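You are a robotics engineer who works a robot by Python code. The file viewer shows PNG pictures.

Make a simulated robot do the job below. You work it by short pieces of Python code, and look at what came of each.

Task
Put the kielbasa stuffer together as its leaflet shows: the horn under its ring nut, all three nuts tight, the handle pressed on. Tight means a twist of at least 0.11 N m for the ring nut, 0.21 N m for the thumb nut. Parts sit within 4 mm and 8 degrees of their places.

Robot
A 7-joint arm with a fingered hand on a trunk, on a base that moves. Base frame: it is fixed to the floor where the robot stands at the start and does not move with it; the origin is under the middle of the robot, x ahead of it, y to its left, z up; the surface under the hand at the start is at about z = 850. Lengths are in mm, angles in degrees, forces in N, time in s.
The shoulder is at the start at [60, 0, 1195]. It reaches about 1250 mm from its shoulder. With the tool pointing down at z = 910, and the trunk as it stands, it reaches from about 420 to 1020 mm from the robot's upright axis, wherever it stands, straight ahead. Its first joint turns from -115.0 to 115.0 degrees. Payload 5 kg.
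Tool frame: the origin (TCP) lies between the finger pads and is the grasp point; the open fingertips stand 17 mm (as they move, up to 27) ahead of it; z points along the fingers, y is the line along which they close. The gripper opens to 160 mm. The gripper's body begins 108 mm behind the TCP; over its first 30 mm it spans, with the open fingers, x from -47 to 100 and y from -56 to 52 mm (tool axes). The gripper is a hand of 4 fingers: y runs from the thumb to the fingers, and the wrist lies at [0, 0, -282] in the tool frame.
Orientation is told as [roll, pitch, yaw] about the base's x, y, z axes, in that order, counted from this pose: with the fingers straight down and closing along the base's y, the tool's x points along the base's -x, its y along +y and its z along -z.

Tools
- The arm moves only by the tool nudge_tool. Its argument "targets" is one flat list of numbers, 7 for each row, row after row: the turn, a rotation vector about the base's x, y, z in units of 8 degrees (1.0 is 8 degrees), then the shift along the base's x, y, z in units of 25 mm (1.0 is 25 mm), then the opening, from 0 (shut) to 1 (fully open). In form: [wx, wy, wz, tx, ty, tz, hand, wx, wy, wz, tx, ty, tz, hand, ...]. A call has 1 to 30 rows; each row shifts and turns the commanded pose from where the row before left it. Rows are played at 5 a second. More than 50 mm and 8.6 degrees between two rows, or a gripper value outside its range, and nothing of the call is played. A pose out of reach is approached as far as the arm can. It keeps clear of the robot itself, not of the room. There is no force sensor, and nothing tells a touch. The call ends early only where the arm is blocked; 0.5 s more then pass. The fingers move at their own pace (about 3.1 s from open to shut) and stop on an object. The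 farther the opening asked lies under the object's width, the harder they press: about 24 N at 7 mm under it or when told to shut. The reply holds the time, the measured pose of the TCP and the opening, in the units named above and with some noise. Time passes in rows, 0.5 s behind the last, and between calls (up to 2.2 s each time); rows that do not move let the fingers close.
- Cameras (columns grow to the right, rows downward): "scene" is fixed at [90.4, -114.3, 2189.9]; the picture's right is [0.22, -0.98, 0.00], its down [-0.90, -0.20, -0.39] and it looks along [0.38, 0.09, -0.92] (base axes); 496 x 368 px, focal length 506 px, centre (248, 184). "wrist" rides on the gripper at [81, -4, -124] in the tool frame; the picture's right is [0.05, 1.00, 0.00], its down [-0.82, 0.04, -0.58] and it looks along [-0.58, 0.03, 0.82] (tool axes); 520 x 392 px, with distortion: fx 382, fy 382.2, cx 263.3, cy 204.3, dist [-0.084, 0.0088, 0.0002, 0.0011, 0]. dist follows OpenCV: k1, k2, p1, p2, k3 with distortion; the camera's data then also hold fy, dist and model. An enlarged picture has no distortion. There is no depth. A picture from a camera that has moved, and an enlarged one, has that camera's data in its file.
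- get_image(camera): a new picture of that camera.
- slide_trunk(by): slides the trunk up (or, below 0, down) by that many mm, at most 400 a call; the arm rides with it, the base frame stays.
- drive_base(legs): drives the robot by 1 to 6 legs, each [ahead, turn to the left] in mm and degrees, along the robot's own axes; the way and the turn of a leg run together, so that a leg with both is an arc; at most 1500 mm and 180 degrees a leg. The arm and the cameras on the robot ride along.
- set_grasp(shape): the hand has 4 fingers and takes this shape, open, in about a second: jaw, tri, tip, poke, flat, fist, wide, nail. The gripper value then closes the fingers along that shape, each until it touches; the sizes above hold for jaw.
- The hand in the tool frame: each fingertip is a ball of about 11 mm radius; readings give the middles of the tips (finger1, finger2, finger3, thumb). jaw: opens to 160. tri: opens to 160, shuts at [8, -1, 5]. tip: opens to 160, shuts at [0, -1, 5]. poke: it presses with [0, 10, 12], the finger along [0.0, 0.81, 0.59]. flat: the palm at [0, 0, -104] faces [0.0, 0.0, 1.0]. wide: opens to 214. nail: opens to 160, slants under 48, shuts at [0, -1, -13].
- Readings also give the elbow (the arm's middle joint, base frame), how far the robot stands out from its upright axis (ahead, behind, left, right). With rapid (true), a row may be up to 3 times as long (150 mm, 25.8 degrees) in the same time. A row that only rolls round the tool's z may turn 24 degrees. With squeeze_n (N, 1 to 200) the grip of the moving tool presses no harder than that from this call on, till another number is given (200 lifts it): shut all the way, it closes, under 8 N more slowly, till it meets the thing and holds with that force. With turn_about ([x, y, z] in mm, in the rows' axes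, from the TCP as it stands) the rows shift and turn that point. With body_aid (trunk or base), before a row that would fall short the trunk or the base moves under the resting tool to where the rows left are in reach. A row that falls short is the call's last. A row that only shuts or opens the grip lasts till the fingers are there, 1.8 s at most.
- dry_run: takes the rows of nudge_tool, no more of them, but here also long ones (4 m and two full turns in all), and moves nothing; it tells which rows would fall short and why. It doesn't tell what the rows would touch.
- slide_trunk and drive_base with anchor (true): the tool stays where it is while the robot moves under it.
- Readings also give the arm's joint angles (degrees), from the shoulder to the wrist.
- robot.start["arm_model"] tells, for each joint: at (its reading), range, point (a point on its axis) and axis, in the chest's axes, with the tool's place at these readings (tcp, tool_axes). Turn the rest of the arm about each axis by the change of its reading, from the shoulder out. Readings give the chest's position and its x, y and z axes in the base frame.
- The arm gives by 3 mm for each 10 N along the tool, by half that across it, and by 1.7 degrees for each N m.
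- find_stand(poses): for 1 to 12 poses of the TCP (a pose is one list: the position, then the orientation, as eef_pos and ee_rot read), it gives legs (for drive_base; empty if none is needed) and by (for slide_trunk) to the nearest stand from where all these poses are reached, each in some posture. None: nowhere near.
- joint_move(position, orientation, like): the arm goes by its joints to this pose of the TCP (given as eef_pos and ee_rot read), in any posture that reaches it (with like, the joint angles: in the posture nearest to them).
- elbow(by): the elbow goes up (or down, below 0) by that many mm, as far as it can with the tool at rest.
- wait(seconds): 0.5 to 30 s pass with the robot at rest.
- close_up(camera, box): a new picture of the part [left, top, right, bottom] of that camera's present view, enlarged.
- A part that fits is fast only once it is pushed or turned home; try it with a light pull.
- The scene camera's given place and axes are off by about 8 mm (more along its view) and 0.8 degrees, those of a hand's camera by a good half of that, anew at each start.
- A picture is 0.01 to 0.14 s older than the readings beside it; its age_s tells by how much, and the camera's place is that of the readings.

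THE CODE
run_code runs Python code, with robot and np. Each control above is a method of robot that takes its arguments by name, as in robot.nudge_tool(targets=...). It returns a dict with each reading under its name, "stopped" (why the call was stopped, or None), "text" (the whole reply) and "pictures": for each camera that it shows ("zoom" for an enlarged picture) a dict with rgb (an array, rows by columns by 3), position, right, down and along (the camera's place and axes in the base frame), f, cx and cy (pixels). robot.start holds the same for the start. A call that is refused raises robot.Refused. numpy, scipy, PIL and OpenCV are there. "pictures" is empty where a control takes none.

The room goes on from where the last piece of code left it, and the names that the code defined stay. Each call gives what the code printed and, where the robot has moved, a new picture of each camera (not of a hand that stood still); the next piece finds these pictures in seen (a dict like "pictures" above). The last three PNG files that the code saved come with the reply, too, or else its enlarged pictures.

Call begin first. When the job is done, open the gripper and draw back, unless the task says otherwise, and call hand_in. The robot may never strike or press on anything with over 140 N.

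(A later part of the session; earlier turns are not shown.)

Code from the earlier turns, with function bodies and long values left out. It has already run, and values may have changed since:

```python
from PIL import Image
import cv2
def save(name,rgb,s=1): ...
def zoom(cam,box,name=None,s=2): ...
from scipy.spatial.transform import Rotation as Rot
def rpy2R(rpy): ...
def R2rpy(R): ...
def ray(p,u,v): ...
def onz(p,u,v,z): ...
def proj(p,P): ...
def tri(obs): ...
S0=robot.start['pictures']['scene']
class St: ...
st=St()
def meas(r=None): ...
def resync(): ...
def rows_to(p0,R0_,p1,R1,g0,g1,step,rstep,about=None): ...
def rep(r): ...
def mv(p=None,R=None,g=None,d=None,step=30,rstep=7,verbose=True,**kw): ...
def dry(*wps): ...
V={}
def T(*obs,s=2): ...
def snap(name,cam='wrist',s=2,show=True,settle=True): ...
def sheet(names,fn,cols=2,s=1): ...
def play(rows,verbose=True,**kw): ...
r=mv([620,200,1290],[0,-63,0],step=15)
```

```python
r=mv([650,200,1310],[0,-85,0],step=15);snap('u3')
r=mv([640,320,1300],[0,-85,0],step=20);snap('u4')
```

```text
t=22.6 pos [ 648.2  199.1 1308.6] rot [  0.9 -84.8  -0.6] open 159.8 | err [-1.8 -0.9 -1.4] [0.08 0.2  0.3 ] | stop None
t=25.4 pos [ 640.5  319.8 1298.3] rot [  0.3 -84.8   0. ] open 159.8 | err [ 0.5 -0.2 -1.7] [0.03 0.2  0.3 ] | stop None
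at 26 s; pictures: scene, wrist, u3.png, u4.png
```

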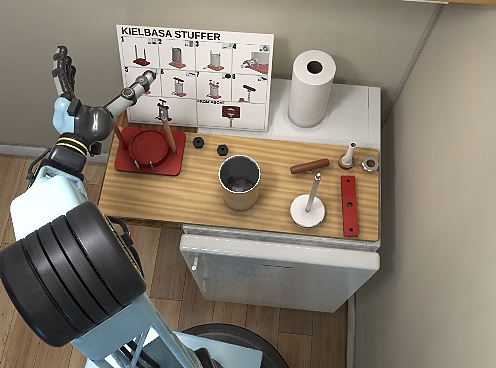

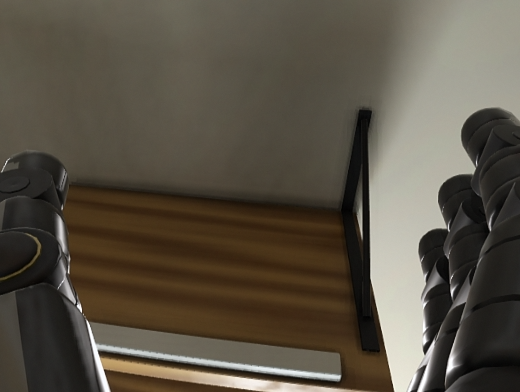

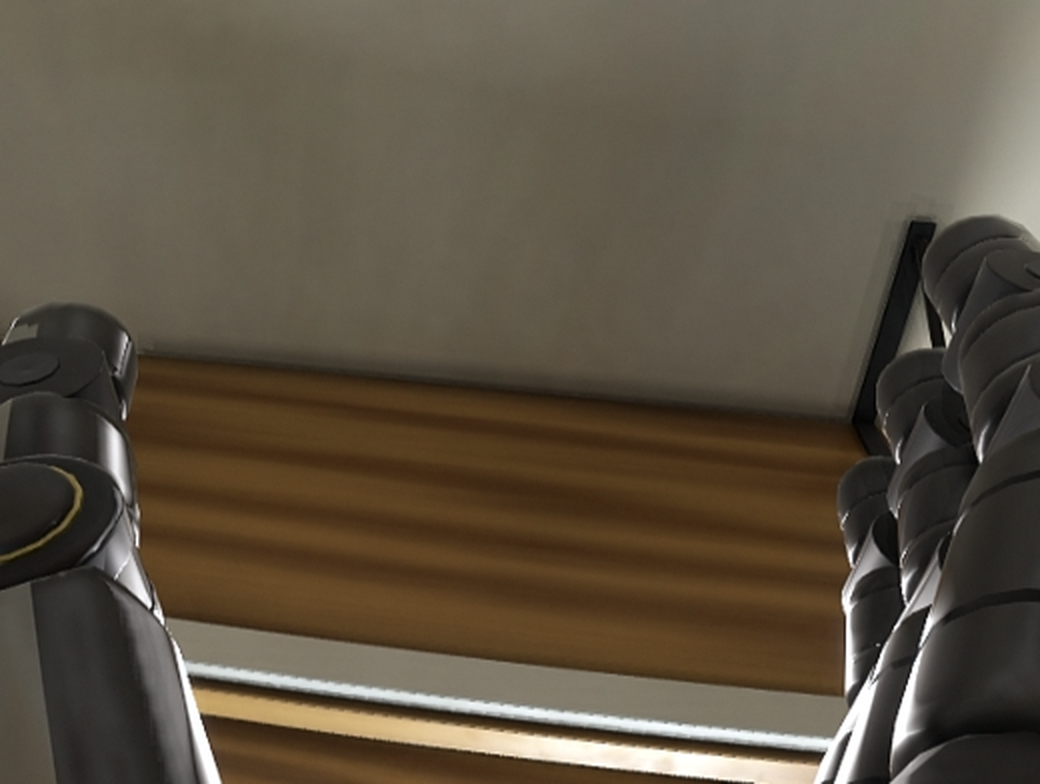

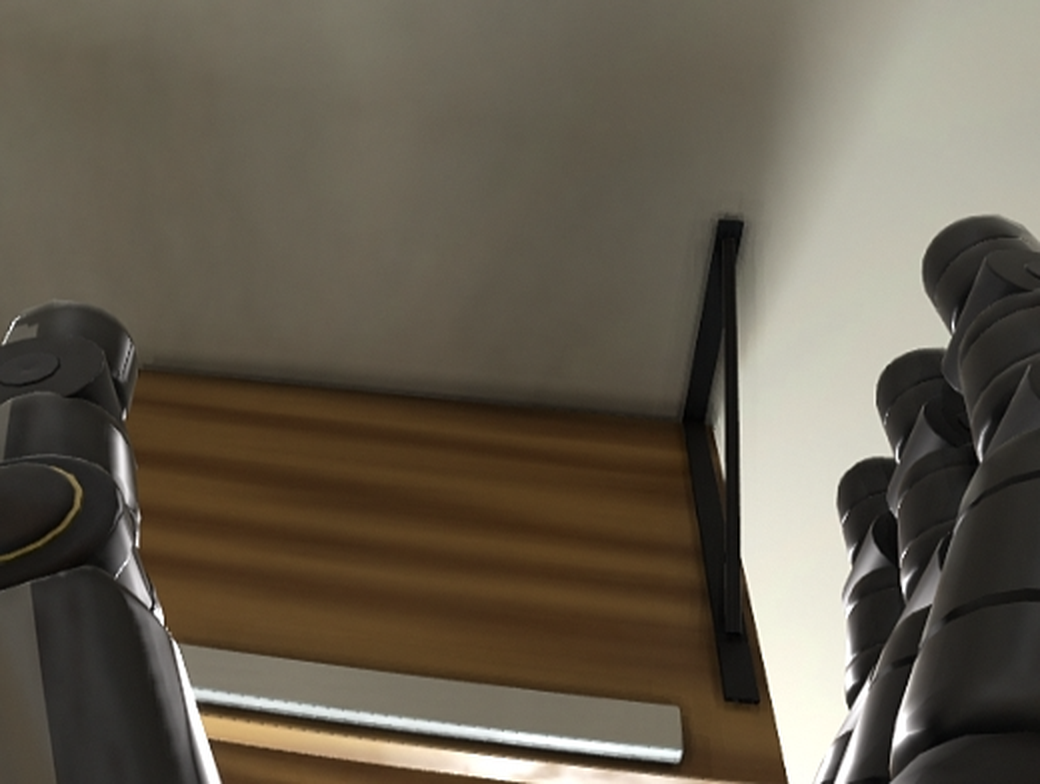

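```python
X=T(('u0',740,617),('u3',852,424),('u4',683,421));print(X)
zs=X[0][2]
def OZ(n,u,v,z,s=2): return onz(V[n],(u+.5)/s-.5,(v+.5)/s-.5,z)
print(OZ('u4',760,702,zs),OZ('u4',680,762,zs-10),OZ('u4',680,707,zs-10),OZ('u4',200,700,zs-10),OZ('u4',780,783,zs),OZ('u3',200,783,zs),OZ('u3',140,355,zs))
print(onz(S0,496,5,zs),onz(S0,449,2,zs-10),onz(S0,400,0,zs-10))
```

```text
(array([ 976.68,  446.4 , 1503.14]), [2.18, 2.52, 1.45])
[ 732.22  437.14 1503.14] [ 694.58  392.49 1493.14] [ 721.17  397.21 1493.14] [ 716.92  196.34 1493.14] [ 691.88  434.73 1503.14] [ 687.81   87.04 1503.14] [1033.77  -81.79 1503.14]
[ 803.53 -396.99 1503.14] [ 802.58 -319.57 1493.14] [ 788.11 -234.31 1493.14]
at 26 s; pictures: none, as the robot has not moved
```

```python
import time
print('wall/floor right',onz(S0,355,330,80),onz(S0,352,366,80),onz(S0,349,330,0),onz(S0,347,366,0))
print('back wall/floor',onz(S0,0,153,0),onz(S0,105,163,0))
print('right wall from v1',OZ('v1',367,150,0),OZ('v1',361,0,0))
print('corner',onz(S0,443,4,1490),onz(S0,388,117,850))
print('board corners',OZ('v1',299,268,860),OZ('v1',345,620,860),OZ('v3',668,155,860),OZ('v3',677,530,860))
dry(([540,300,1250],[0,-30,0]),([520,300,1240],[0,0,0]))
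```

```text
wall/floor right [ 441.4  -478.63   80.  ] [ 302.53 -486.03   80.  ] [ 449.19 -467.89    0.  ] [ 306.1 -480.2    0. ]
back wall/floor [ 902.31 1298.7     0.  ] [962.77 785.18   0.  ]
right wall from v1 [ 411.52 -481.08    0.  ] [ 164.55 -494.13    0.  ]
corner [ 798.83 -310.39 1490.  ] [ 962.13 -357.13  850.  ]
board corners [ 537.98 -372.88  860.  ] [ 815.75 -344.58  860.  ] [449.65 396.74 860.  ] [725.54 430.91 860.  ]
every row is in reach
fingertips at the last pose, as now bent (base frame): [[491.0, 389.0, 1233.0], [521.0, 389.0, 1233.0], [551.0, 389.0, 1234.0], [521.0, 207.0, 1235.0]]
at 26 s; pictures: scene, wrist
```

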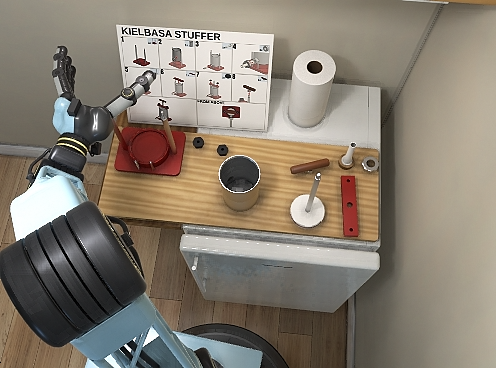

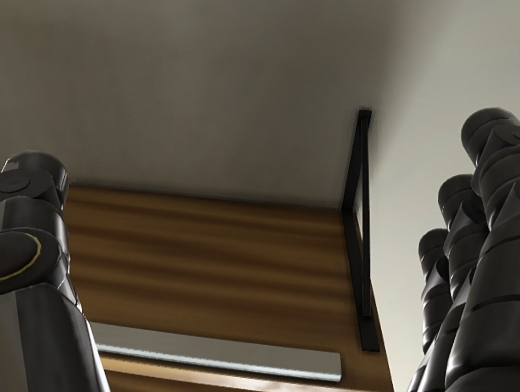

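```python
A0=6.4
Rr=Rot.from_euler('z',A0,degrees=True).as_matrix()
def room(P): return np.atleast_2d(P)@Rr
def sdf_box(P,lo,hi):
    lo=np.array(lo,float);hi=np.array(hi,float)
    q=np.abs(P-(lo+hi)/2)-(hi-lo)/2
    return np.linalg.norm(np.maximum(q,0),axis=1)+np.minimum(q.max(1),0)
def sdf_cyl(P,c,r,z0,z1):
    a=np.hypot(P[:,0]-c[0],P[:,1]-c[1])-r; b=np.maximum(z0-P[:,2],P[:,2]-z1)
    return np.hypot(np.maximum(a,0),np.maximum(b,0))+np.minimum(np.maximum(a,b),0)
print(room([[690,435,0],[720,300,0],[803,-397,0],[977,446,0],[411,-481,0],[538,-373,0],[450,397,0],[725,431,0],[958,7,0],[913,428,0]]))
OB={'shelf':lambda P:sdf_box(room(P),[728,-600,1488],[1100,380,1560]),
 'rwall':lambda P:room(P)[:,1]+524,'bwall':lambda P:1018-room(P)[:,0],
 'board':lambda P:sdf_box(room(P),[488,-440,0],[1100,356,862]),
 'fridge':lambda P:sdf_box(room(P),[370,-450,0],[500,60,850]),
 'leaflet':lambda P:sdf_box(room(P),[800,-105,850],[1000,330,1000]),
 'leaflet2':lambda P:sdf_box(room(P),[870,-105,850],[1000,330,1120]),
 'towel':lambda P:sdf_cyl(P,(906,-113),60,850,1080),
 'plunger':lambda P:sdf_cyl(P,(579,-168),10,850,1130),
 'horn':lambda P:sdf_cyl(P,(752,-254),12,850,980),
 'barrel':lambda P:sdf_cyl(P,(625,35),55,850,1050),
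 'postR':lambda P:sdf_cyl(P,(672,233),9,850,1115),'postL':lambda P:sdf_cyl(P,(655,380),9,850,1115)}
def hand_spheres(g=1.0):
    S=[[0,0,-282,70],[0,0,-230,55],[0,0,-190,52],[0,0,-145,60],[78,-4,-135,30],[70,-4,-165,32]]
    w=11+80*g
    for x in (-30,0,30):
        S+=[[x,w,6,12],[x,w+6,-20,14],[x,max(w,45)+4,-50,16],[x,(max(w,45)+45)/2+4,-80,18],[x,40,-108,20]]
    S+=[[0,-w-2,4,12],[0,-w-8,-20,14],[0,-max(w,45)-6,-50,16],[0,-(max(w,45)+45)/2-6,-80,20],[0,-38,-108,22]]
    return np.array(S,float)
def clear(p,R,g=1.0,skip=(),n=3):
    R=np.array(R,float); R=rpy2R(R) if R.shape==(3,) else R
    S=hand_spheres(g);P=np.array(p,float)+S[:,:3]@R.T
    out=[]
    for k,f in OB.items():
        if k in skip: continue
        d=f(P)-S[:,3];i=d.argmin();out.append((round(float(d[i])),k,int(i)))
    return sorted(out)[:n]
def path_clear(wps,g=1.0,skip=()):
    p,R=st.p,st.R
    for p1,R1 in wps:
        R1=np.array(R1,float); R1=rpy2R(R1) if R1.shape==(3,) else R1; p1=np.array(p1,float)
        rv=Rot.from_matrix(R1@R.T).as_rotvec();best={}
        for t in np.linspace(0,1,15):
            for d,k,i in clear(p+(p1-p)*t,Rot.from_rotvec(rv*t).as_matrix()@R,g,skip):
                if k not in best or d<best[k][0]: best[k]=(d,k,i)
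        print(p1,sorted(best.values())[:3]);p,R=p1,R1
print(clear([601.2,322.4,1242.0],[-1.3,12.5,-24.7]))
poses=[([540,300,1250],[0,-30,0]),([540,330,1180],[0,0,-30]),([560,330,1180],[0,15,-75]),([600,150,1180],[0,15,-120]),([600,60,1170],[0,0,-160]),([600,80,1170],[0,20,-90]),([600,30,1180],[0,5,-30]),([580,130,1180],[0,-10,0]),([560,60,1200],[0,15,45]),([570,-150,1220],[0,15,55]),([560,-200,1220],[0,10,10]),([590,-130,1220],[0,15,-50])]
path_clear(poses);dry(*poses)
```

```text
[[ 734.19  355.38    0.  ]
 [ 748.95  217.87    0.  ]
 [ 753.74 -484.04    0.  ]
 [1020.63  334.32    0.  ]
 [ 354.82 -523.82    0.  ]
 [ 493.07 -430.65    0.  ]
 [ 491.45  344.36    0.  ]
 [ 768.52  347.5     0.  ]
 [ 952.81  -99.83    0.  ]
 [ 955.02  323.56    0.  ]]
[(-31, 'shelf', 0), (101, 'postL', 6), (149, 'postR', 21)]
[ 540.  300. 1250.] [(135, 'postL', 16), (151, 'shelf', 6), (161, 'postR', 21)]
[ 540.  330. 1180.] [(57, 'postL', 6), (87, 'shelf', 0), (161, 'postR', 21)]
[ 560.  330. 1180.] [(47, 'postL', 6), (59, 'shelf', 0), (89, 'postR', 6)]
[ 600.  150. 1180.] [(39, 'postR', 6), (50, 'postL', 11), (59, 'shelf', 0)]
[ 600.   60. 1170.] [(60, 'shelf', 0), (101, 'barrel', 6), (105, 'postR', 16)]
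[ 600.   80. 1170.] [(60, 'shelf', 0), (91, 'barrel', 6), (117, 'plunger', 6)]
[ 600.   30. 1180.] [(41, 'shelf', 0), (93, 'barrel', 6), (104, 'postR', 16)]
[ 580.  130. 1180.] [(42, 'shelf', 0), (69, 'postR', 6), (108, 'plunger', 21)]
[ 560.   60. 1200.] [(39, 'shelf', 0), (72, 'postR', 6), (114, 'barrel', 21)]
[ 570. -150. 1220.] [(39, 'shelf', 0), (85, 'plunger', 21), (134, 'barrel', 21)]
[ 560. -200. 1220.] [(60, 'shelf', 0), (83, 'plunger', 6), (150, 'rwall', 22)]
[ 590. -130. 1220.] [(46, 'shelf', 0), (83, 'plunger', 6), (150, 'rwall', 22)]
every row is in reach
fingertips at the last pose, as now bent (base frame): [[640.0, -50.0, 1221.0], [659.0, -72.0, 1214.0], [677.0, -94.0, 1206.0], [519.0, -189.0, 1215.0]]
at 26 s; pictures: scene, wrist
```

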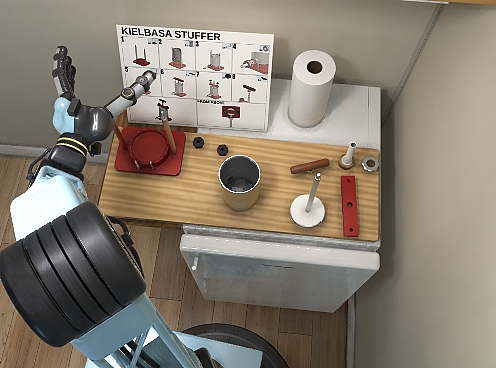

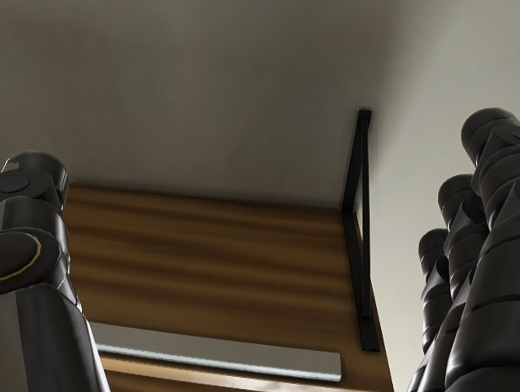

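```python
def sheet(names,fn,cols=2,s=1):
    ims=[V[n]['rgb'] for n in names if n in V]
    while len(ims)%cols: ims.append(np.zeros_like(ims[0]))
    save(fn,np.vstack([np.hstack(ims[i:i+cols]) for i in range(0,len(ims),cols)]),s)
for i,(p,o) in enumerate(poses):
    r=mv(p,o,step=22)
    if r['stopped']: break
    snap('c%d'%i,show=False)
sheet(['c0','c1','c2','c3'],'a.png');sheet(['c4','c5','c6','c7'],'b.png');sheet(['c8','c9','c10','c11'],'c.png')
for n in ['v1','c0','c3','c8']:
    p=V[n];Rc=np.c_[p['right'],p['down'],p['along']]
    print(p['tR'].T@(p['position']-p['tp']),(p['tR'].T@Rc).T.ravel()*100)
```

```text
t=28.1 pos [ 539.6  299.7 1248.8] rot [  0.2 -29.9   0.1] open 159.8 | err [-0.4 -0.3 -1.2] [0.17 0.1  0.2 ] | stop None
t=30.4 pos [ 541.  330. 1180.] rot [  0.   -0.1 -30.2] open 159.8 | err [ 1.  0. -0.] [-0.05 -0.09 -0.2 ] | stop None
t=32.7 pos [ 561.7  329.1 1179.3] rot [ -0.2  14.9 -75. ] open 159.8 | err [ 1.7 -0.9 -0.7] [-0.15  0.16  0.05] | stop None
t=35.4 pos [ 600.7  149.8 1177.7] rot [   0.1   15.  -120. ] open 159.8 | err [ 0.7 -0.2 -2.3] [-0.05 -0.08 -0.03] | stop None
t=37.8 pos [ 602.1   59.8 1169.3] rot [   0.     0.  -160.1] open 159.8 | err [ 2.1 -0.2 -0.7] [ 0.  -0.  -0.1] | stop None
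t=41.1 pos [ 600.3   78.8 1168.1] rot [  0.2  19.7 -90. ] open 159.8 | err [ 0.3 -1.2 -1.9] [-0.3  -0.19 -0.07] | stop None
t=43.8 pos [ 601.    28.6 1179.1] rot [  0.    5.  -29.7] open 159.8 | err [ 1.  -1.4 -0.9] [0.  0.  0.3] | stop None
t=45.8 pos [ 581.1  130.1 1180.4] rot [ -0.2 -10.2   0.2] open 159.8 | err [1.1 0.1 0.4] [-0.2  -0.2   0.16] | stop None
t=48.3 pos [ 560.8   57.2 1200.8] rot [ 0.1 15.  45.2] open 159.8 | err [ 0.8 -2.8  0.8] [0.07 0.07 0.17] | stop None
t=51.2 pos [ 569.9 -151.6 1218.2] rot [-0.1 15.  55. ] open 159.8 | err [-0.1 -1.6 -1.8] [-0.06 -0.08  0.03] | stop None
t=53.4 pos [ 561.6 -202.  1219.3] rot [-0.2  9.9  9.7] open 159.8 | err [ 1.6 -2.  -0.7] [-0.18 -0.13 -0.27] | stop None
t=56.2 pos [ 591.6 -131.  1219.3] rot [ -0.2  15.3 -50.1] open 159.8 | err [ 1.6 -1.  -0.7] [ 0.11  0.34 -0.05] | stop None
[  81.97   -3.85 -122.25] [  5.15  99.87  -0.14 -81.37   4.12 -57.97 -57.9    3.1   81.48]
[  82.74   -2.85 -123.14] [  5.25  99.87  -0.03 -81.58   4.27 -57.66 -57.58   3.05  81.7 ]
[  82.02   -5.08 -122.76] [  5.02  99.87  -0.01 -81.43   4.09 -57.91 -57.84   2.92  81.52]
[  80.71   -3.03 -123.62] [  5.23  99.86  -0.11 -81.62   4.21 -57.62 -57.53   3.1   81.72]
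at 57 s; pictures: scene, wrist, a.png, b.png, c.png
```

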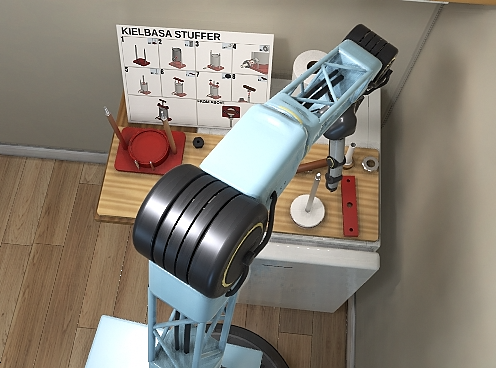

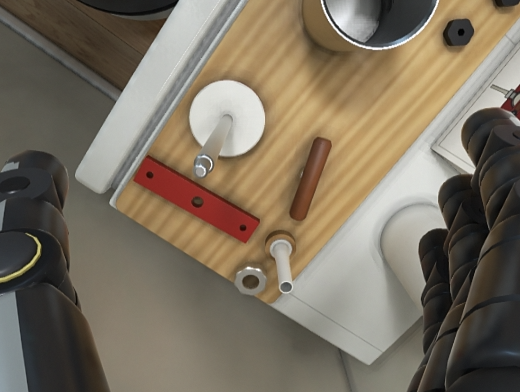

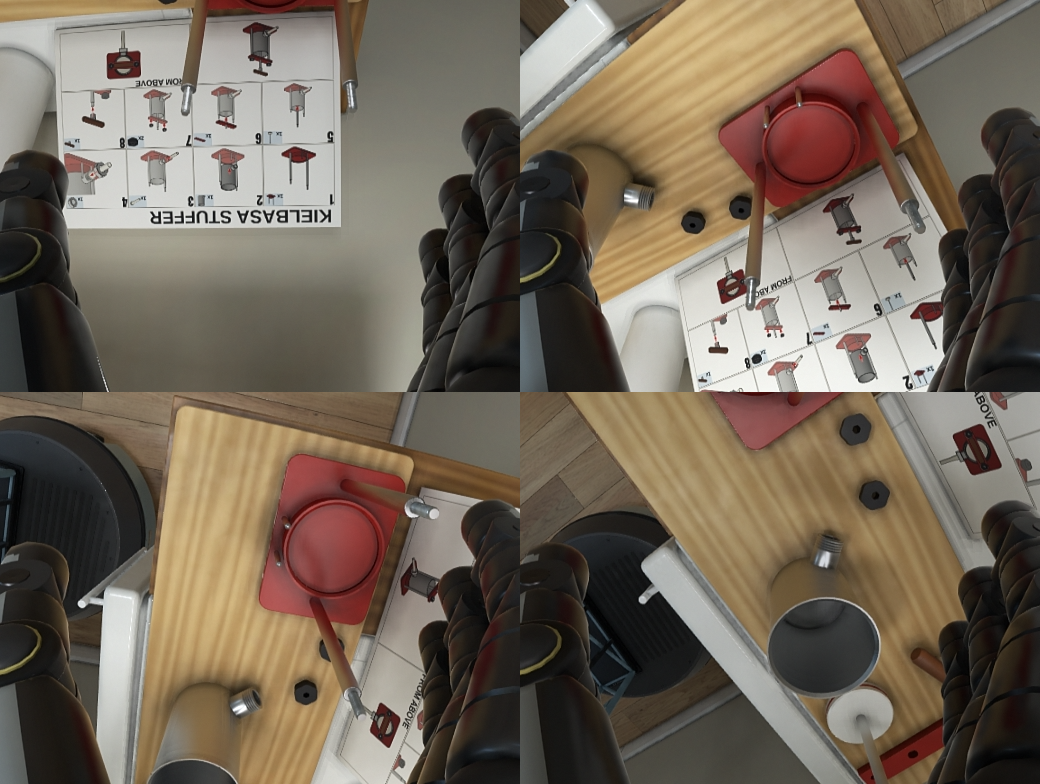

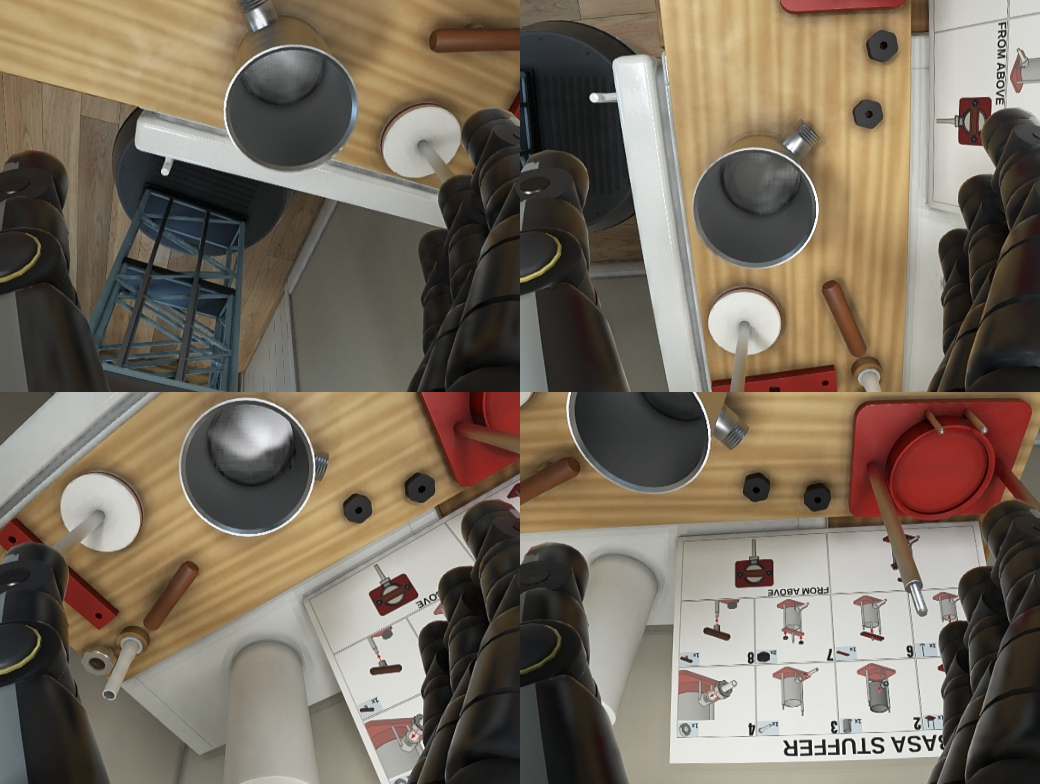

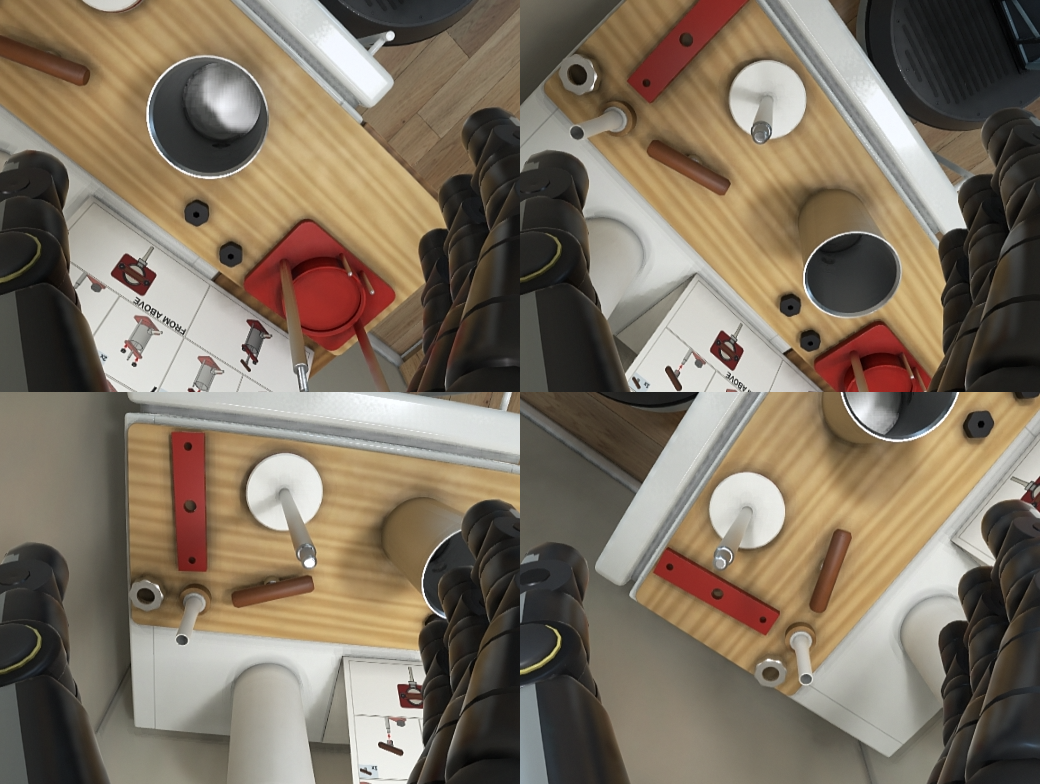

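```python
E=[];C=[];J=[]
for i in range(8):
    r=robot.wait(seconds=0.5); p=robot.get_image(camera='wrist')['pictures']['wrist']
    E.append(r['eef_pos']+r['ee_rot'] if isinstance(r['eef_pos'],list) else np.r_[r['eef_pos'],r['ee_rot']]);C.append(np.r_[p['position'],np.array(p['along'])*57.3]);J.append(np.r_[r['joint angles'],r['chest position']])
print(np.array(E));print(np.array(C));print(np.array(J)); print(st.p)
print(r['pictures'].keys())
z=robot.close_up(camera='wrist',box=[200,150,330,248]);print(z['text'],{k:v for k,v in z['pictures']['zoom'].items() if k!='rgb'},z['pictures']['zoom']['rgb'].shape)
```

```text
[[ 591.6 -130.9 1219.5   -0.3   15.   -49.8]
 [ 591.6 -130.9 1219.5   -0.3   15.   -49.8]
 [ 591.6 -130.9 1219.5   -0.3   15.   -49.8]
 [ 591.6 -130.9 1219.5   -0.3   15.   -49.8]
 [ 591.6 -130.9 1219.5   -0.3   15.   -49.8]
 [ 591.6 -130.9 1219.5   -0.3   15.   -49.8]
 [ 591.6 -130.9 1219.5   -0.3   15.   -49.8]
 [ 591.6 -130.9 1219.5   -0.3   15.   -49.8]]
[[ 558.    -98.3  1358.7    13.96  -14.06  -53.76]
 [ 558.    -98.4  1358.6    13.96  -14.06  -53.76]
 [ 558.    -98.4  1358.6    13.96  -14.06  -53.76]
 [ 558.    -98.4  1358.6    13.96  -14.06  -53.76]
 [ 558.    -98.3  1358.6    13.96  -14.06  -53.76]
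 [ 558.    -98.3  1358.6    13.96  -14.06  -53.76]
 [ 558.    -98.4  1358.6    13.96  -14.06  -53.76]
 [ 558.    -98.4  1358.6    13.96  -14.06  -53.76]]
[[   3.6   16.6  -17.5  101.2   12.4   76.7  -65.4   -0.6   -1.  1194.9]
 [   3.6   16.6  -17.5  101.2   12.4   76.7  -65.4   -0.6   -1.  1194.9]
 [   3.6   16.6  -17.5  101.2   12.4   76.7  -65.4   -0.6   -1.  1194.9]
 [   3.6   16.6  -17.5  101.2   12.4   76.7  -65.4   -0.6   -1.  1194.9]
 [   3.6   16.6  -17.5  101.2   12.4   76.7  -65.4   -0.6   -1.  1194.9]
 [   3.6   16.6  -17.5  101.2   12.4   76.7  -65.4   -0.6   -1.  1194.9]
 [   3.6   16.6  -17.5  101.2   12.4   76.7  -65.4   -0.6   -1.  1194.9]
 [   3.6   16.6  -17.5  101.2   12.4   76.7  -65.4   -0.6   -1.  1194.9]]
[ 590. -130. 1220.]
dict_keys([])
3.98 times; it has an f, cx and cy of its own {'position': array([ 558. ,  -98.4, 1358.6]), 'right': array([0.73, 0.68, 0.01]), 'down': array([ 0.64, -0.69,  0.35]), 'along': array([ 0.24, -0.25, -0.94]), 'f': 1521.0, 'cx': 253.2, 'cy': 217.0, 'age_s': 0.02} (392, 520, 3)
at 61 s; pictures: scene, wrist, 108_zoom.png
```

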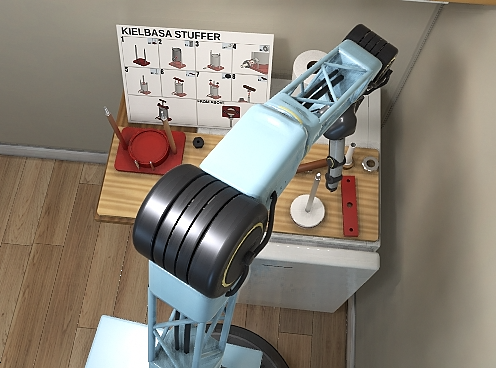

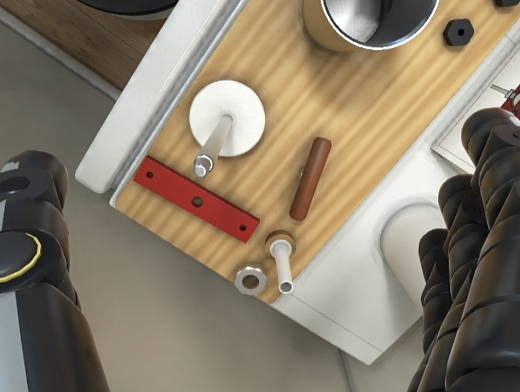

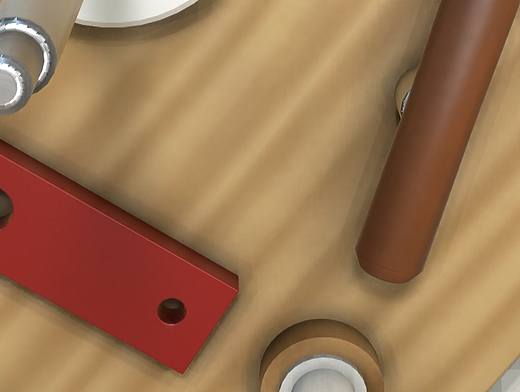

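```python
from scipy.optimize import least_squares
names=['W0','v0','v1','v2','v3']+['c%d'%i for i in range(12)]+['u0','u1']
mask=np.full((392,520),255,np.uint8)
cv2.fillPoly(mask,[np.array([[0,142],[60,142],[78,175],[85,290],[120,392],[0,392]])],0)
cv2.fillPoly(mask,[np.array([[520,100],[455,100],[430,180],[410,230],[400,392],[520,392]])],0)
sift=cv2.SIFT_create(contrastThreshold=0.02,enable_precise_upscale=True)
F={}
for n in names:
    g=cv2.cvtColor(V[n]['rgb'].astype('uint8'),cv2.COLOR_RGB2GRAY)
    k,d=sift.detectAndCompute(g,mask);F[n]=(np.array([x.pt for x in k]),d,np.array([x.size for x in k]))
def camR(p):
    M=np.c_[p['right'],p['down'],p['along']];u,s,vt=np.linalg.svd(M);return u@vt
def und(p,uv):
    K=np.array([[p['f'],0,p['cx']],[0,p.get('fy',p['f']),p['cy']],[0,0,1.]])
    return cv2.undistortPoints(np.array(uv,float).reshape(-1,1,2),K,np.array(p.get('dist',np.zeros(5)),float)).reshape(-1,2)
bf=cv2.BFMatcher();pairs=[]
for i,a in enumerate(names):
    for b in names[i+1:]:
        m=bf.knnMatch(F[a][1],F[b][1],k=2)
        m=[x for x,y in m if x.distance<0.72*y.distance and F[a][2][x.queryIdx]<9]
        for x in m:
            X,e=tri([(V[a],*F[a][0][x.queryIdx]),(V[b],*F[b][0][x.trainIdx])])
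            if max(e)<6 and 800<X[2]<1150 and 400<X[0]<1050 and np.linalg.norm(V[a]['position']-V[b]['position'])>50: pairs.append(((a,x.queryIdx),(b,x.trainIdx)))
par={}
def find(x):
    while par.setdefault(x,x)!=x: x=par[x]
    return x
for a,b in pairs: par[find(a)]=find(b)
tr={}
for x in list(par): tr.setdefault(find(x),[]).append(x)
tracks=[]
for t in tr.values():
    if len(set(a for a,_ in t))==len(t) and len(t)>=3:
        tracks.append([(a,*F[a][0][i]) for a,i in t])
print(len(pairs),len(tracks),sum(map(len,tracks)))
from collections import Counter
print(Counter(a for t in tracks for a,_,_ in t))
def prep(tracks):
    ti=np.array([i for i,t in enumerate(tracks) for _ in t]);vi=np.array([names.index(a) for t in tracks for a,_,_ in t])
    xy=np.array([und(V[a],[u,v])[0] for t in tracks for a,u,v in t]);return ti,vi,xy
CR=np.array([camR(V[n]) for n in names]);CP=np.array([V[n]['position'] for n in names])
def resid(x,ti,vi,xy,per=False,ret=False):
    R=CR@Rot.from_rotvec(x[:3],degrees=True).as_matrix();P=CP+CR@x[3:6]
    if per:
        y=x[6:].reshape(-1,6);R=Rot.from_rotvec(y[:,:3],degrees=True).as_matrix()@R;P=P+y[:,3:]
    d=np.einsum('nij,nj->ni',R[vi],np.c_[xy,np.ones(len(xy))]);d/=np.linalg.norm(d,axis=1)[:,None]
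    M=np.eye(3)-d[:,:,None]*d[:,None,:];n=ti.max()+1
    A=np.zeros((n,3,3));b=np.zeros((n,3));np.add.at(A,ti,M);np.add.at(b,ti,np.einsum('nij,nj->ni',M,P[vi]))
    X=np.linalg.solve(A,b[:,:,None])[:,:,0]
    q=np.einsum('nji,nj->ni',R[vi],X[ti]-P[vi]);e=(q[:,:2]/q[:,2:]-xy)*382
    if ret: return e,X
    if per: return np.r_[e.ravel()/0.4,(y/np.array([.1,.1,.1,.5,.5,.5])).ravel()]
    return e.ravel()
D=prep(tracks)
print('before',np.median(np.abs(resid(np.zeros(6),*D))))
s=least_squares(resid,np.zeros(6),args=D,loss='cauchy',f_scale=0.5)
e,X=resid(s.x,*D,ret=True);print(s.x,np.median(np.abs(e)))
for i,n in enumerate(names):
    m=D[1]==i
    if m.any(): print(n,m.sum(),np.median(e[m],axis=0))
```

```text
3074 422 1577
Counter({'c0': 168, 'c7': 157, 'v2': 112, 'c8': 108, 'u1': 107, 'u0': 102, 'v0': 92, 'c1': 87, 'v3': 84, 'c5': 78, 'c9': 75, 'c11': 75, 'c6': 67, 'c10': 60, 'c3': 49, 'W0': 47, 'v1': 43, 'c4': 37, 'c2': 29})
before 1.449471868002903
[ 0.37  0.89 -0.04 -1.53  1.72 -8.  ] 0.3779758733446476
W0 47 [-0.43  0.24]
v0 92 [ 0.19 -0.22]
v1 43 [-0.57  0.19]
v2 112 [-0.5   0.26]
v3 84 [0.73 0.27]
c0 168 [-0.15 -0.25]
c1 87 [-0.13 -0.15]
c2 29 [0.63 0.11]
c3 49 [-0.13 -0.11]
c4 37 [-0.73  0.39]
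c5 78 [ 0.36 -0.24]
c6 67 [ 0.3  -0.85]
c7 157 [-0.2   0.75]
c8 108 [ 0.35 -0.4 ]
c9 75 [ 0.   -0.33]
c10 60 [0.57 0.13]
c11 75 [-0.26 -0.16]
u0 102 [0.1  0.34]
u1 107 [ 0.22 -0.29]
at 61 s; pictures: none, as the robot has not moved
```

```python
bad=np.zeros(len(tracks),bool)
np.logical_or.at(bad,D[0],np.linalg.norm(e,axis=1)>2.5)
tracks2=[t for t,b in zip(tracks,bad) if not b];D=prep(tracks2);print(len(tracks2))
s2=least_squares(resid,np.r_[s.x,np.zeros(6*len(names))],args=(*D,True),loss='soft_l1',f_scale=1.5)
e,X=resid(s2.x,*D,True,ret=True);print(s2.x[:6],np.median(np.abs(e)))
cov=np.linalg.inv(s2.jac.T@s2.jac);print('sd',np.sqrt(np.diag(cov))[:6])
y=s2.x[6:].reshape(-1,6)
TP=[];TR=[]
for i,n in enumerate(names):
    if 'tp' not in V[n]: V[n]['tp'],V[n]['tR']=meas(robot.start)
    TP.append(V[n]['tR'].T@(CP[i]-V[n]['tp']));TR.append(V[n]['tR'].T@CR[i])
mP=np.mean(TP,0);mR=Rot.from_matrix(TR).mean().as_matrix();print(mP,np.std(TP,0),mR.T)
for i,n in enumerate(names):
    dp=V[n]['tp']+V[n]['tR']@mP-CP[i];dr=Rot.from_matrix(V[n]['tR']@mR@CR[i].T).as_rotvec(degrees=True)
    print(n,y[i],' eef-cam',dr,dp)
```

```text
386
[ 0.16  0.68 -0.2   0.7  -0.08 -7.11] 0.10839969388057047
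sd [0.06 0.05 0.06 0.41 0.45 0.63]
[  81.77   -4.37 -123.32] [1.01 0.87 0.93] [[ 0.05  1.   -0.  ]
 [-0.82  0.04 -0.58]
 [-0.58  0.03  0.82]]
W0 [-0.07  0.03  0.07  0.69  0.21 -1.04]  eef-cam [-0.05 -0.01  0.09] [ 0.23 -0.07 -1.48]
v0 [ 0.1   0.03  0.03 -1.    0.18  0.85]  eef-cam [ 0.14  0.05 -0.05] [-1.58  0.01  1.07]
v1 [-0.04  0.01 -0.05  0.08 -0.28  0.26]  eef-cam [-0.06  0.18  0.02] [ 0.55 -0.52  0.93]
v2 [-0.11  0.01 -0.05  0.63 -0.12 -0.14]  eef-cam [-0.09  0.04  0.  ] [ 0.8  -1.19 -0.19]
v3 [0.02 0.02 0.05 0.05 0.09 0.47]  eef-cam [-0.01 -0.05 -0.01] [1.1 1.  0.8]
c0 [-0.01  0.03 -0.08 -0.16 -0.03  0.12]  eef-cam [ 0.04 -0.04 -0.05] [ 0.75 -1.52  0.64]
c1 [-0.13 -0.04  0.01 -0.76 -0.15  0.02]  eef-cam [ 0.06 -0.12 -0.  ] [0.27 0.45 0.57]
c2 [-0.04 -0.04 -0.    0.46 -0.32 -0.55]  eef-cam [ 0.05 -0.22  0.09] [ 0.7  -0.52 -0.5 ]
c3 [-0.01 -0.01 -0.03 -0.01 -0.15  0.31]  eef-cam [ 0.11 -0.09  0.06] [ 0.42 -0.69  0.48]
c4 [ 0.05  0.02  0.09 -0.15  0.49  0.19]  eef-cam [ 0.07 -0.03 -0.1 ] [1.44 0.77 1.32]
c5 [-0.   -0.04  0.07  0.26  0.1  -0.2 ]  eef-cam [-0.18 -0.01  0.01] [ 1.16  1.83 -1.15]
c6 [ 0.12  0.02 -0.03 -0.17  0.15 -0.51]  eef-cam [ 0.09  0.05 -0.07] [ 1.13  0.86 -1.04]
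c7 [-0.08 -0.18 -0.09  0.55 -0.07  0.33]  eef-cam [-0.02 -0.07 -0.09] [ 1.89 -0.33  0.8 ]
c8 [-0.01  0.04 -0.03 -0.02 -0.43 -0.16]  eef-cam [ 0.02 -0.08 -0.04] [ 0.17 -1.72 -0.02]
c9 [-0.01  0.02 -0.1  -0.43 -0.21 -0.1 ]  eef-cam [ 0.1  -0.04 -0.03] [-0.13 -2.04 -0.89]
c10 [ 0.08  0.    0.1   0.08  0.26 -0.32]  eef-cam [-0.01 -0.    0.05] [ 0.14  0.91 -0.14]
c11 [ 0.01  0.05  0.01 -0.41 -0.02  0.29]  eef-cam [-0.14  0.1   0.13] [0.38 0.94 1.2 ]
u0 [ 0.05 -0.02  0.02 -0.03  0.1   0.1 ]  eef-cam [0.01 0.02 0.  ] [ 0.12 -0.76 -0.3 ]
u1 [-0.01  0.02  0.07  0.11  0.22 -0.12]  eef-cam [-0.06  0.07 -0.01] [1.41 0.   0.39]
at 61 s; pictures: none, as the robot has not moved
```

```python
CAL=s2.x[:6].copy(); mP=np.array([81.5,-4.3,-123.5])
dRc=Rot.from_rotvec(CAL[:3],degrees=True).as_matrix()
camP_t=mP+mR@CAL[3:6]; camR_t=mR@dRc   # true camera in tool frame
print(camP_t,camR_t.T)
def setcam(p,P,R):
    p['position']=P;p['right'],p['down'],p['along']=R.T; 
    p['tR']=R@camR_t.T;p['tp']=P-p['tR']@camP_t
def fix(p,tp,tR):
    p=dict(p);R1=camR(p);P1=np.array(p['position'],float)
    R2=tR@mR;P2=tp+tR@mP
    R=Rot.from_matrix([R1,R2]).mean([0.6,0.4]).as_matrix();P=0.6*P1+0.4*P2
    setcam(p,P+R@CAL[3:6],R@dRc);return p
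RAW={n:dict(V[n]) for n in V}
for i,n in enumerate(names):
    R=Rot.from_rotvec(y[i,:3],degrees=True).as_matrix()@CR[i]@dRc
    V[n]=dict(V[n]);setcam(V[n],CP[i]+CR[i]@CAL[3:6]+y[i,3:],R)
def snap(name,cam='wrist',s=2,show=True,settle=True):
    if settle: st.last=robot.wait(seconds=0.5)
    p=dict(robot.get_image(camera=cam)['pictures'][cam])
    if cam=='wrist': p=fix(p,*meas())
    p['tips']=np.array(st.last['fingertips'])
    V[name]=p
    if show: save(name+'.png',p['rgb'],s)
    return p
def zs(name,box,cam='wrist',s=2,show=True):
    p=dict(robot.close_up(camera=cam,box=[float(b) for b in box])['pictures']['zoom'])
    if cam=='wrist': p=fix(p,*meas())
    elif 'SC' in globals(): p['position']=SC[0];p['right'],p['down'],p['along']=SC[1].T
    p['tips']=np.array(st.last['fingertips'])
    V[name]=p
    if show: save(name+'.png',p['rgb'],s)
    return p
def curcam(cam='wrist'):
    if cam=='wrist':
        p=dict(V['v1']);tp,tR=meas();setcam(p,tp+tR@camP_t,tR@camR_t);return p
    return V['S0']
def zat(name,P,mag=4,cam='wrist',**kw):
    u,v=proj(curcam(cam),P)[0];W,H=(520,392) if cam=='wrist' else (496,368)
    w,h=W/mag,H/mag;l=np.clip(u-w/2,0,W-w);t=np.clip(v-h/2,0,H-h)
    return zs(name,[l,t,l+w,t+h],cam,**kw)
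def circ(c,r,ax=(0,0,1),n=72):
    ax=np.array(ax,float);ax/=np.linalg.norm(ax);a=np.cross(ax,[0.3,0.5,0.81]);a/=np.linalg.norm(a);b=np.cross(ax,a)
    t=np.linspace(0,2*np.pi,n+1)[:,None];return np.array(c,float)+r*(np.cos(t)*a+np.sin(t)*b)
def draw(name,items,fn=None,s=2,crop=None,ret=False):
    p=V[name];im=np.array(Image.fromarray(p['rgb'].astype('uint8')).resize((int(p['rgb'].shape[1]*s),int(p['rgb'].shape[0]*s)),Image.LANCZOS))
    cols=[(0,255,0),(255,0,255),(0,255,255),(255,255,0),(255,128,0),(0,128,255)]
    for i,P in enumerate(items):
        uv=(proj(p,P)+.5)*s-.5;c=cols[i%6]
        if len(uv)==1: cv2.drawMarker(im,tuple(int(round(a)) for a in uv[0]),c,cv2.MARKER_CROSS,12,1)
        else: cv2.polylines(im,[np.round(uv*16).astype(np.int32)],False,c,1,cv2.LINE_AA,4)
    if crop: im=im[crop[1]:crop[3],crop[0]:crop[2]]
    if ret: return im
    save(fn or name+'.png',im)
def tipc(p,r=11):
    out=[]
    for t in p['tips']:
        c=p['tp']+p['tR']@t;out.append(circ(c,r,c-p['position']))
    return out
p=snap('t',show=False);draw('t',tipc(p))
def Tn(*obs): return T(*obs,s=1)
print('nut2',T(('v2',573,516),('v3',236,501),('v0',808,222)))
print('nut1',T(('v2',670,531),('v3',337,516),('v0',903,237)))
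print('pin',T(('v2',855,411),('v3',477,390)))
print('plunger top',T(('v1',651,455),('v0',381,83),('W0',270,78)))
print('horn top',T(('v1',448,632),('v0',297,312),('W0',226,381)))
print('ring',T(('v1',367,564),('v0',238,250),('W0',168,290)))
print('barhole',T(('v1',406,292),('v2',28,275)))
print('barhole',T(('v1',441,486),('v0',304,166),('W0',243,188)))
```

```text
[  85.69   -3.82 -129.26] [[ 0.06  1.   -0.01]
 [-0.82  0.05 -0.57]
 [-0.57  0.04  0.82]]
nut2 (array([707.62, 105.02, 880.45]), [1.75, 0.94, 1.19])
nut1 (array([714.73, 180.3 , 881.66]), [1.21, 0.82, 1.88])
pin (array([600.91, 281.82, 936.01]), [0.42, 0.42])
plunger top (array([ 574.21, -164.9 , 1133.37]), [0.6, 0.03, 0.57])
horn top (array([ 747.48, -248.29,  982.75]), [0.47, 0.85, 0.54])
ring (array([ 751.7 , -316.07,  883.91]), [0.53, 0.54, 0.99])
barhole (array([ 546.7 , -289.69,  879.6 ]), [0.1, 0.1])
barhole (array([ 686.61, -261.31,  883.78]), [0.16, 0.5, 0.37])
at 61 s; pictures: scene, wrist, t.png
```

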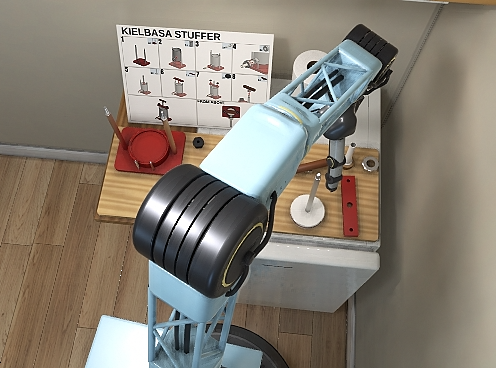

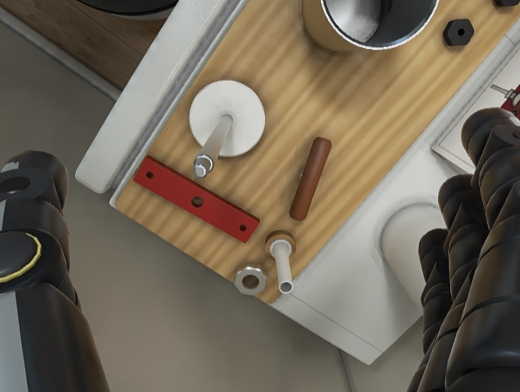

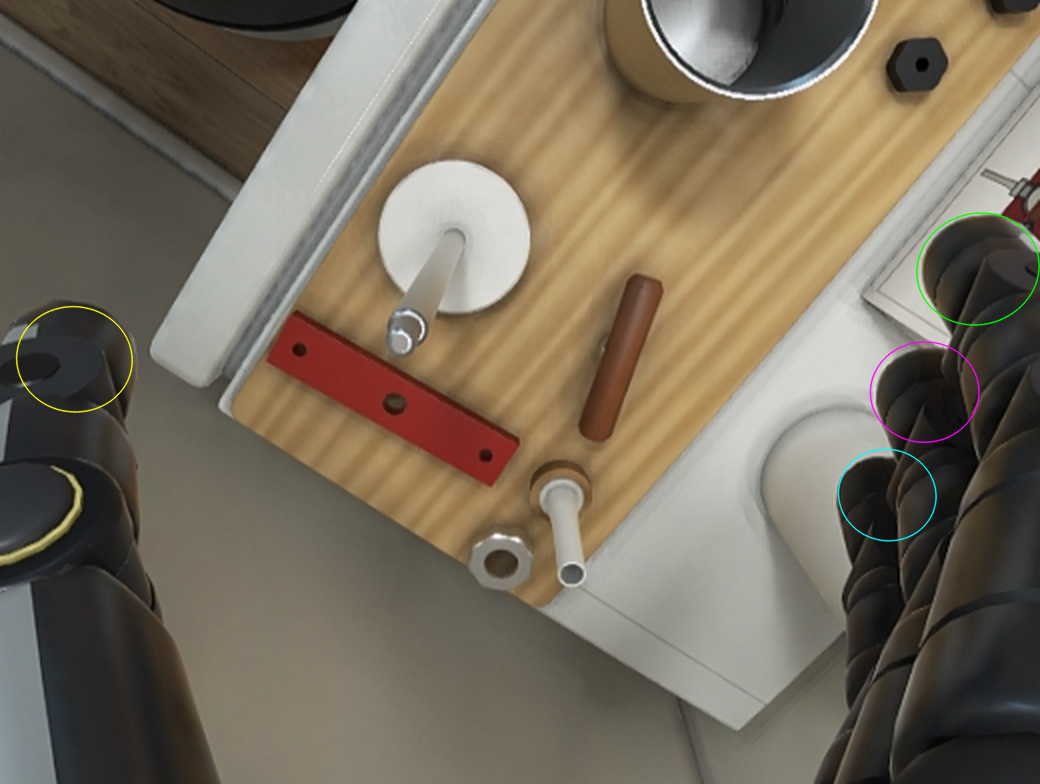

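```python
Xr=room(X);m=(Xr[:,0]>500)&(Xr[:,0]<760)&(Xr[:,1]>-420)&(Xr[:,1]<330)
print(np.sort(X[m,2]))
zat('z_ring',[751,-290,900],4)
zat('z_pl',[590,-175,900],2.5)
zat('z_h',[720,-160,900],3.5)
```

```text
[847.32 855.58 856.57 856.72 857.97 858.49 859.41 861.85 862.38 862.85 863.2  863.26 863.6  863.6  863.78 864.16 864.18 864.92 865.28 865.28 865.42
 865.58 865.78 866.19 866.24 866.26 866.28 866.36 866.41 866.49 866.51 866.52 866.55 866.56 866.56 866.59 866.64 866.8  866.87 866.89 866.93 866.96
 866.96 867.   867.02 867.02 867.04 867.17 867.17 867.18 867.18 867.22 867.28 867.3  867.33 867.39 867.4  867.44 867.45 867.51 867.51 867.54 867.56
 867.59 867.61 867.63 867.72 867.76 867.93 867.96 868.02 868.02 868.1  868.14 868.18 868.25 868.32 868.7  868.74 868.8  868.93 868.95 868.95 869.09
 869.14 869.19 869.27 869.38 869.69 869.88 870.32 870.37 871.18 871.48 871.59 871.92 872.29 872.46 872.57 872.8  873.17 873.28 873.99 874.25 874.64
 875.91 876.4  876.65 876.78 876.88 877.19 877.31 877.49 877.96 878.09 878.19 878.28 878.53 878.7  878.73 878.99 879.3  880.2  880.71 881.77 882.56
 882.84 883.23 883.43 883.99 883.99 884.12 885.13 887.76 889.65 889.73 889.73 890.51 893.23 896.01 899.54 901.27 901.78 902.58 904.6  904.78 910.54
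 918.18]
at 61 s; pictures: z_ring.png, z_pl.png, z_h.png
```

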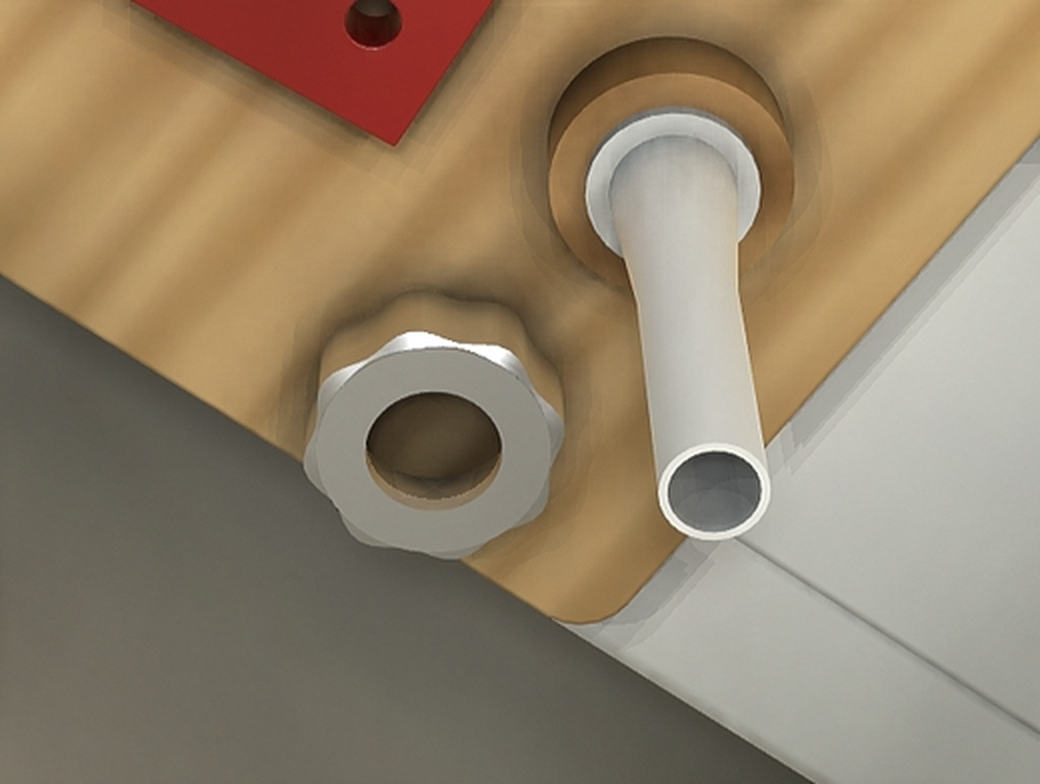

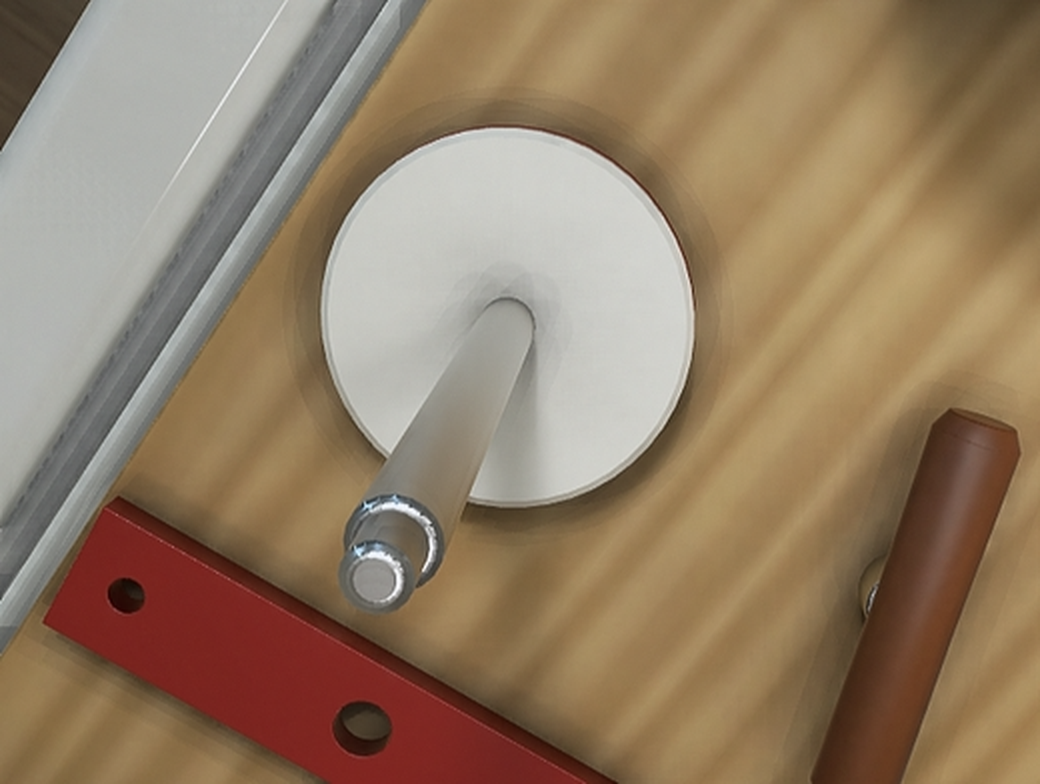

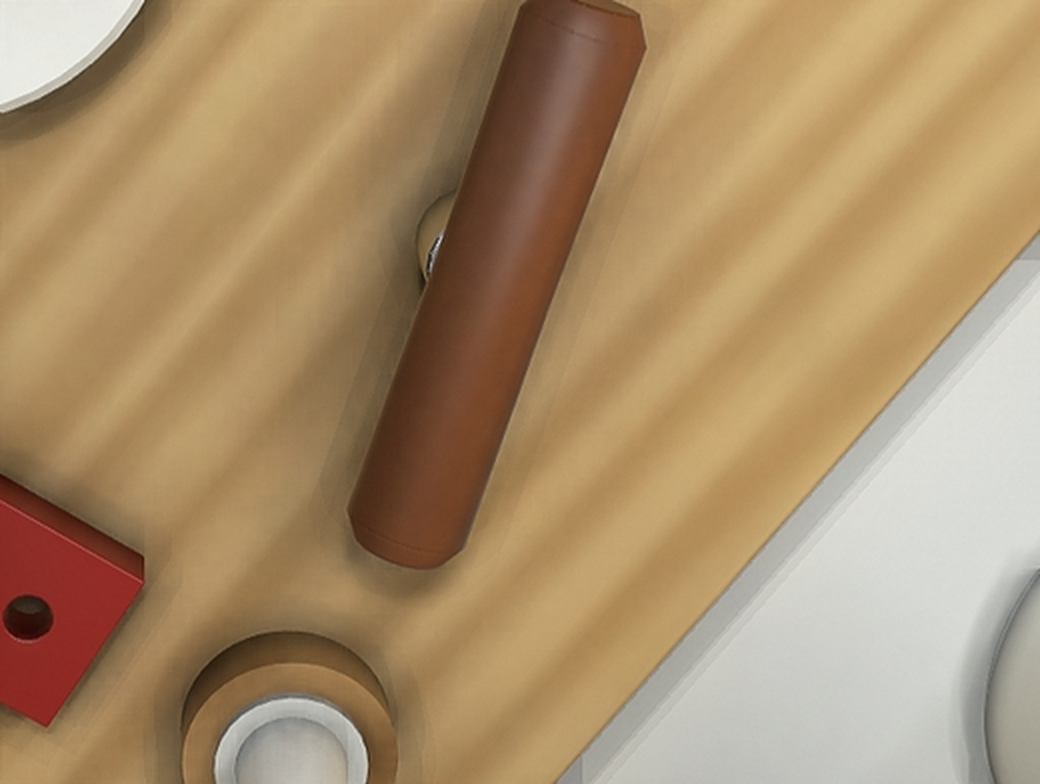

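```python
ps=[([590,-130,1220],[0,-10,-20]),([480,-250,1190],[0,-10,0]),([450,-270,1060],[0,-30,0])]
path_clear(ps);dry(*ps)
```

```text
[ 590. -130. 1220.] [(46, 'shelf', 0), (83, 'plunger', 21), (148, 'barrel', 16)]
[ 480. -250. 1190.] [(65, 'plunger', 6), (110, 'rwall', 22), (130, 'shelf', 0)]
[ 450. -270. 1060.] [(59, 'plunger', 6), (94, 'rwall', 22), (178, 'fridge', 16)]
every row is in reach
fingertips at the last pose, as now bent (base frame): [[427.0, -182.0, 1039.0], [453.0, -182.0, 1054.0], [479.0, -181.0, 1069.0], [452.0, -363.0, 1056.0]]
at 61 s; pictures: scene, wrist
```

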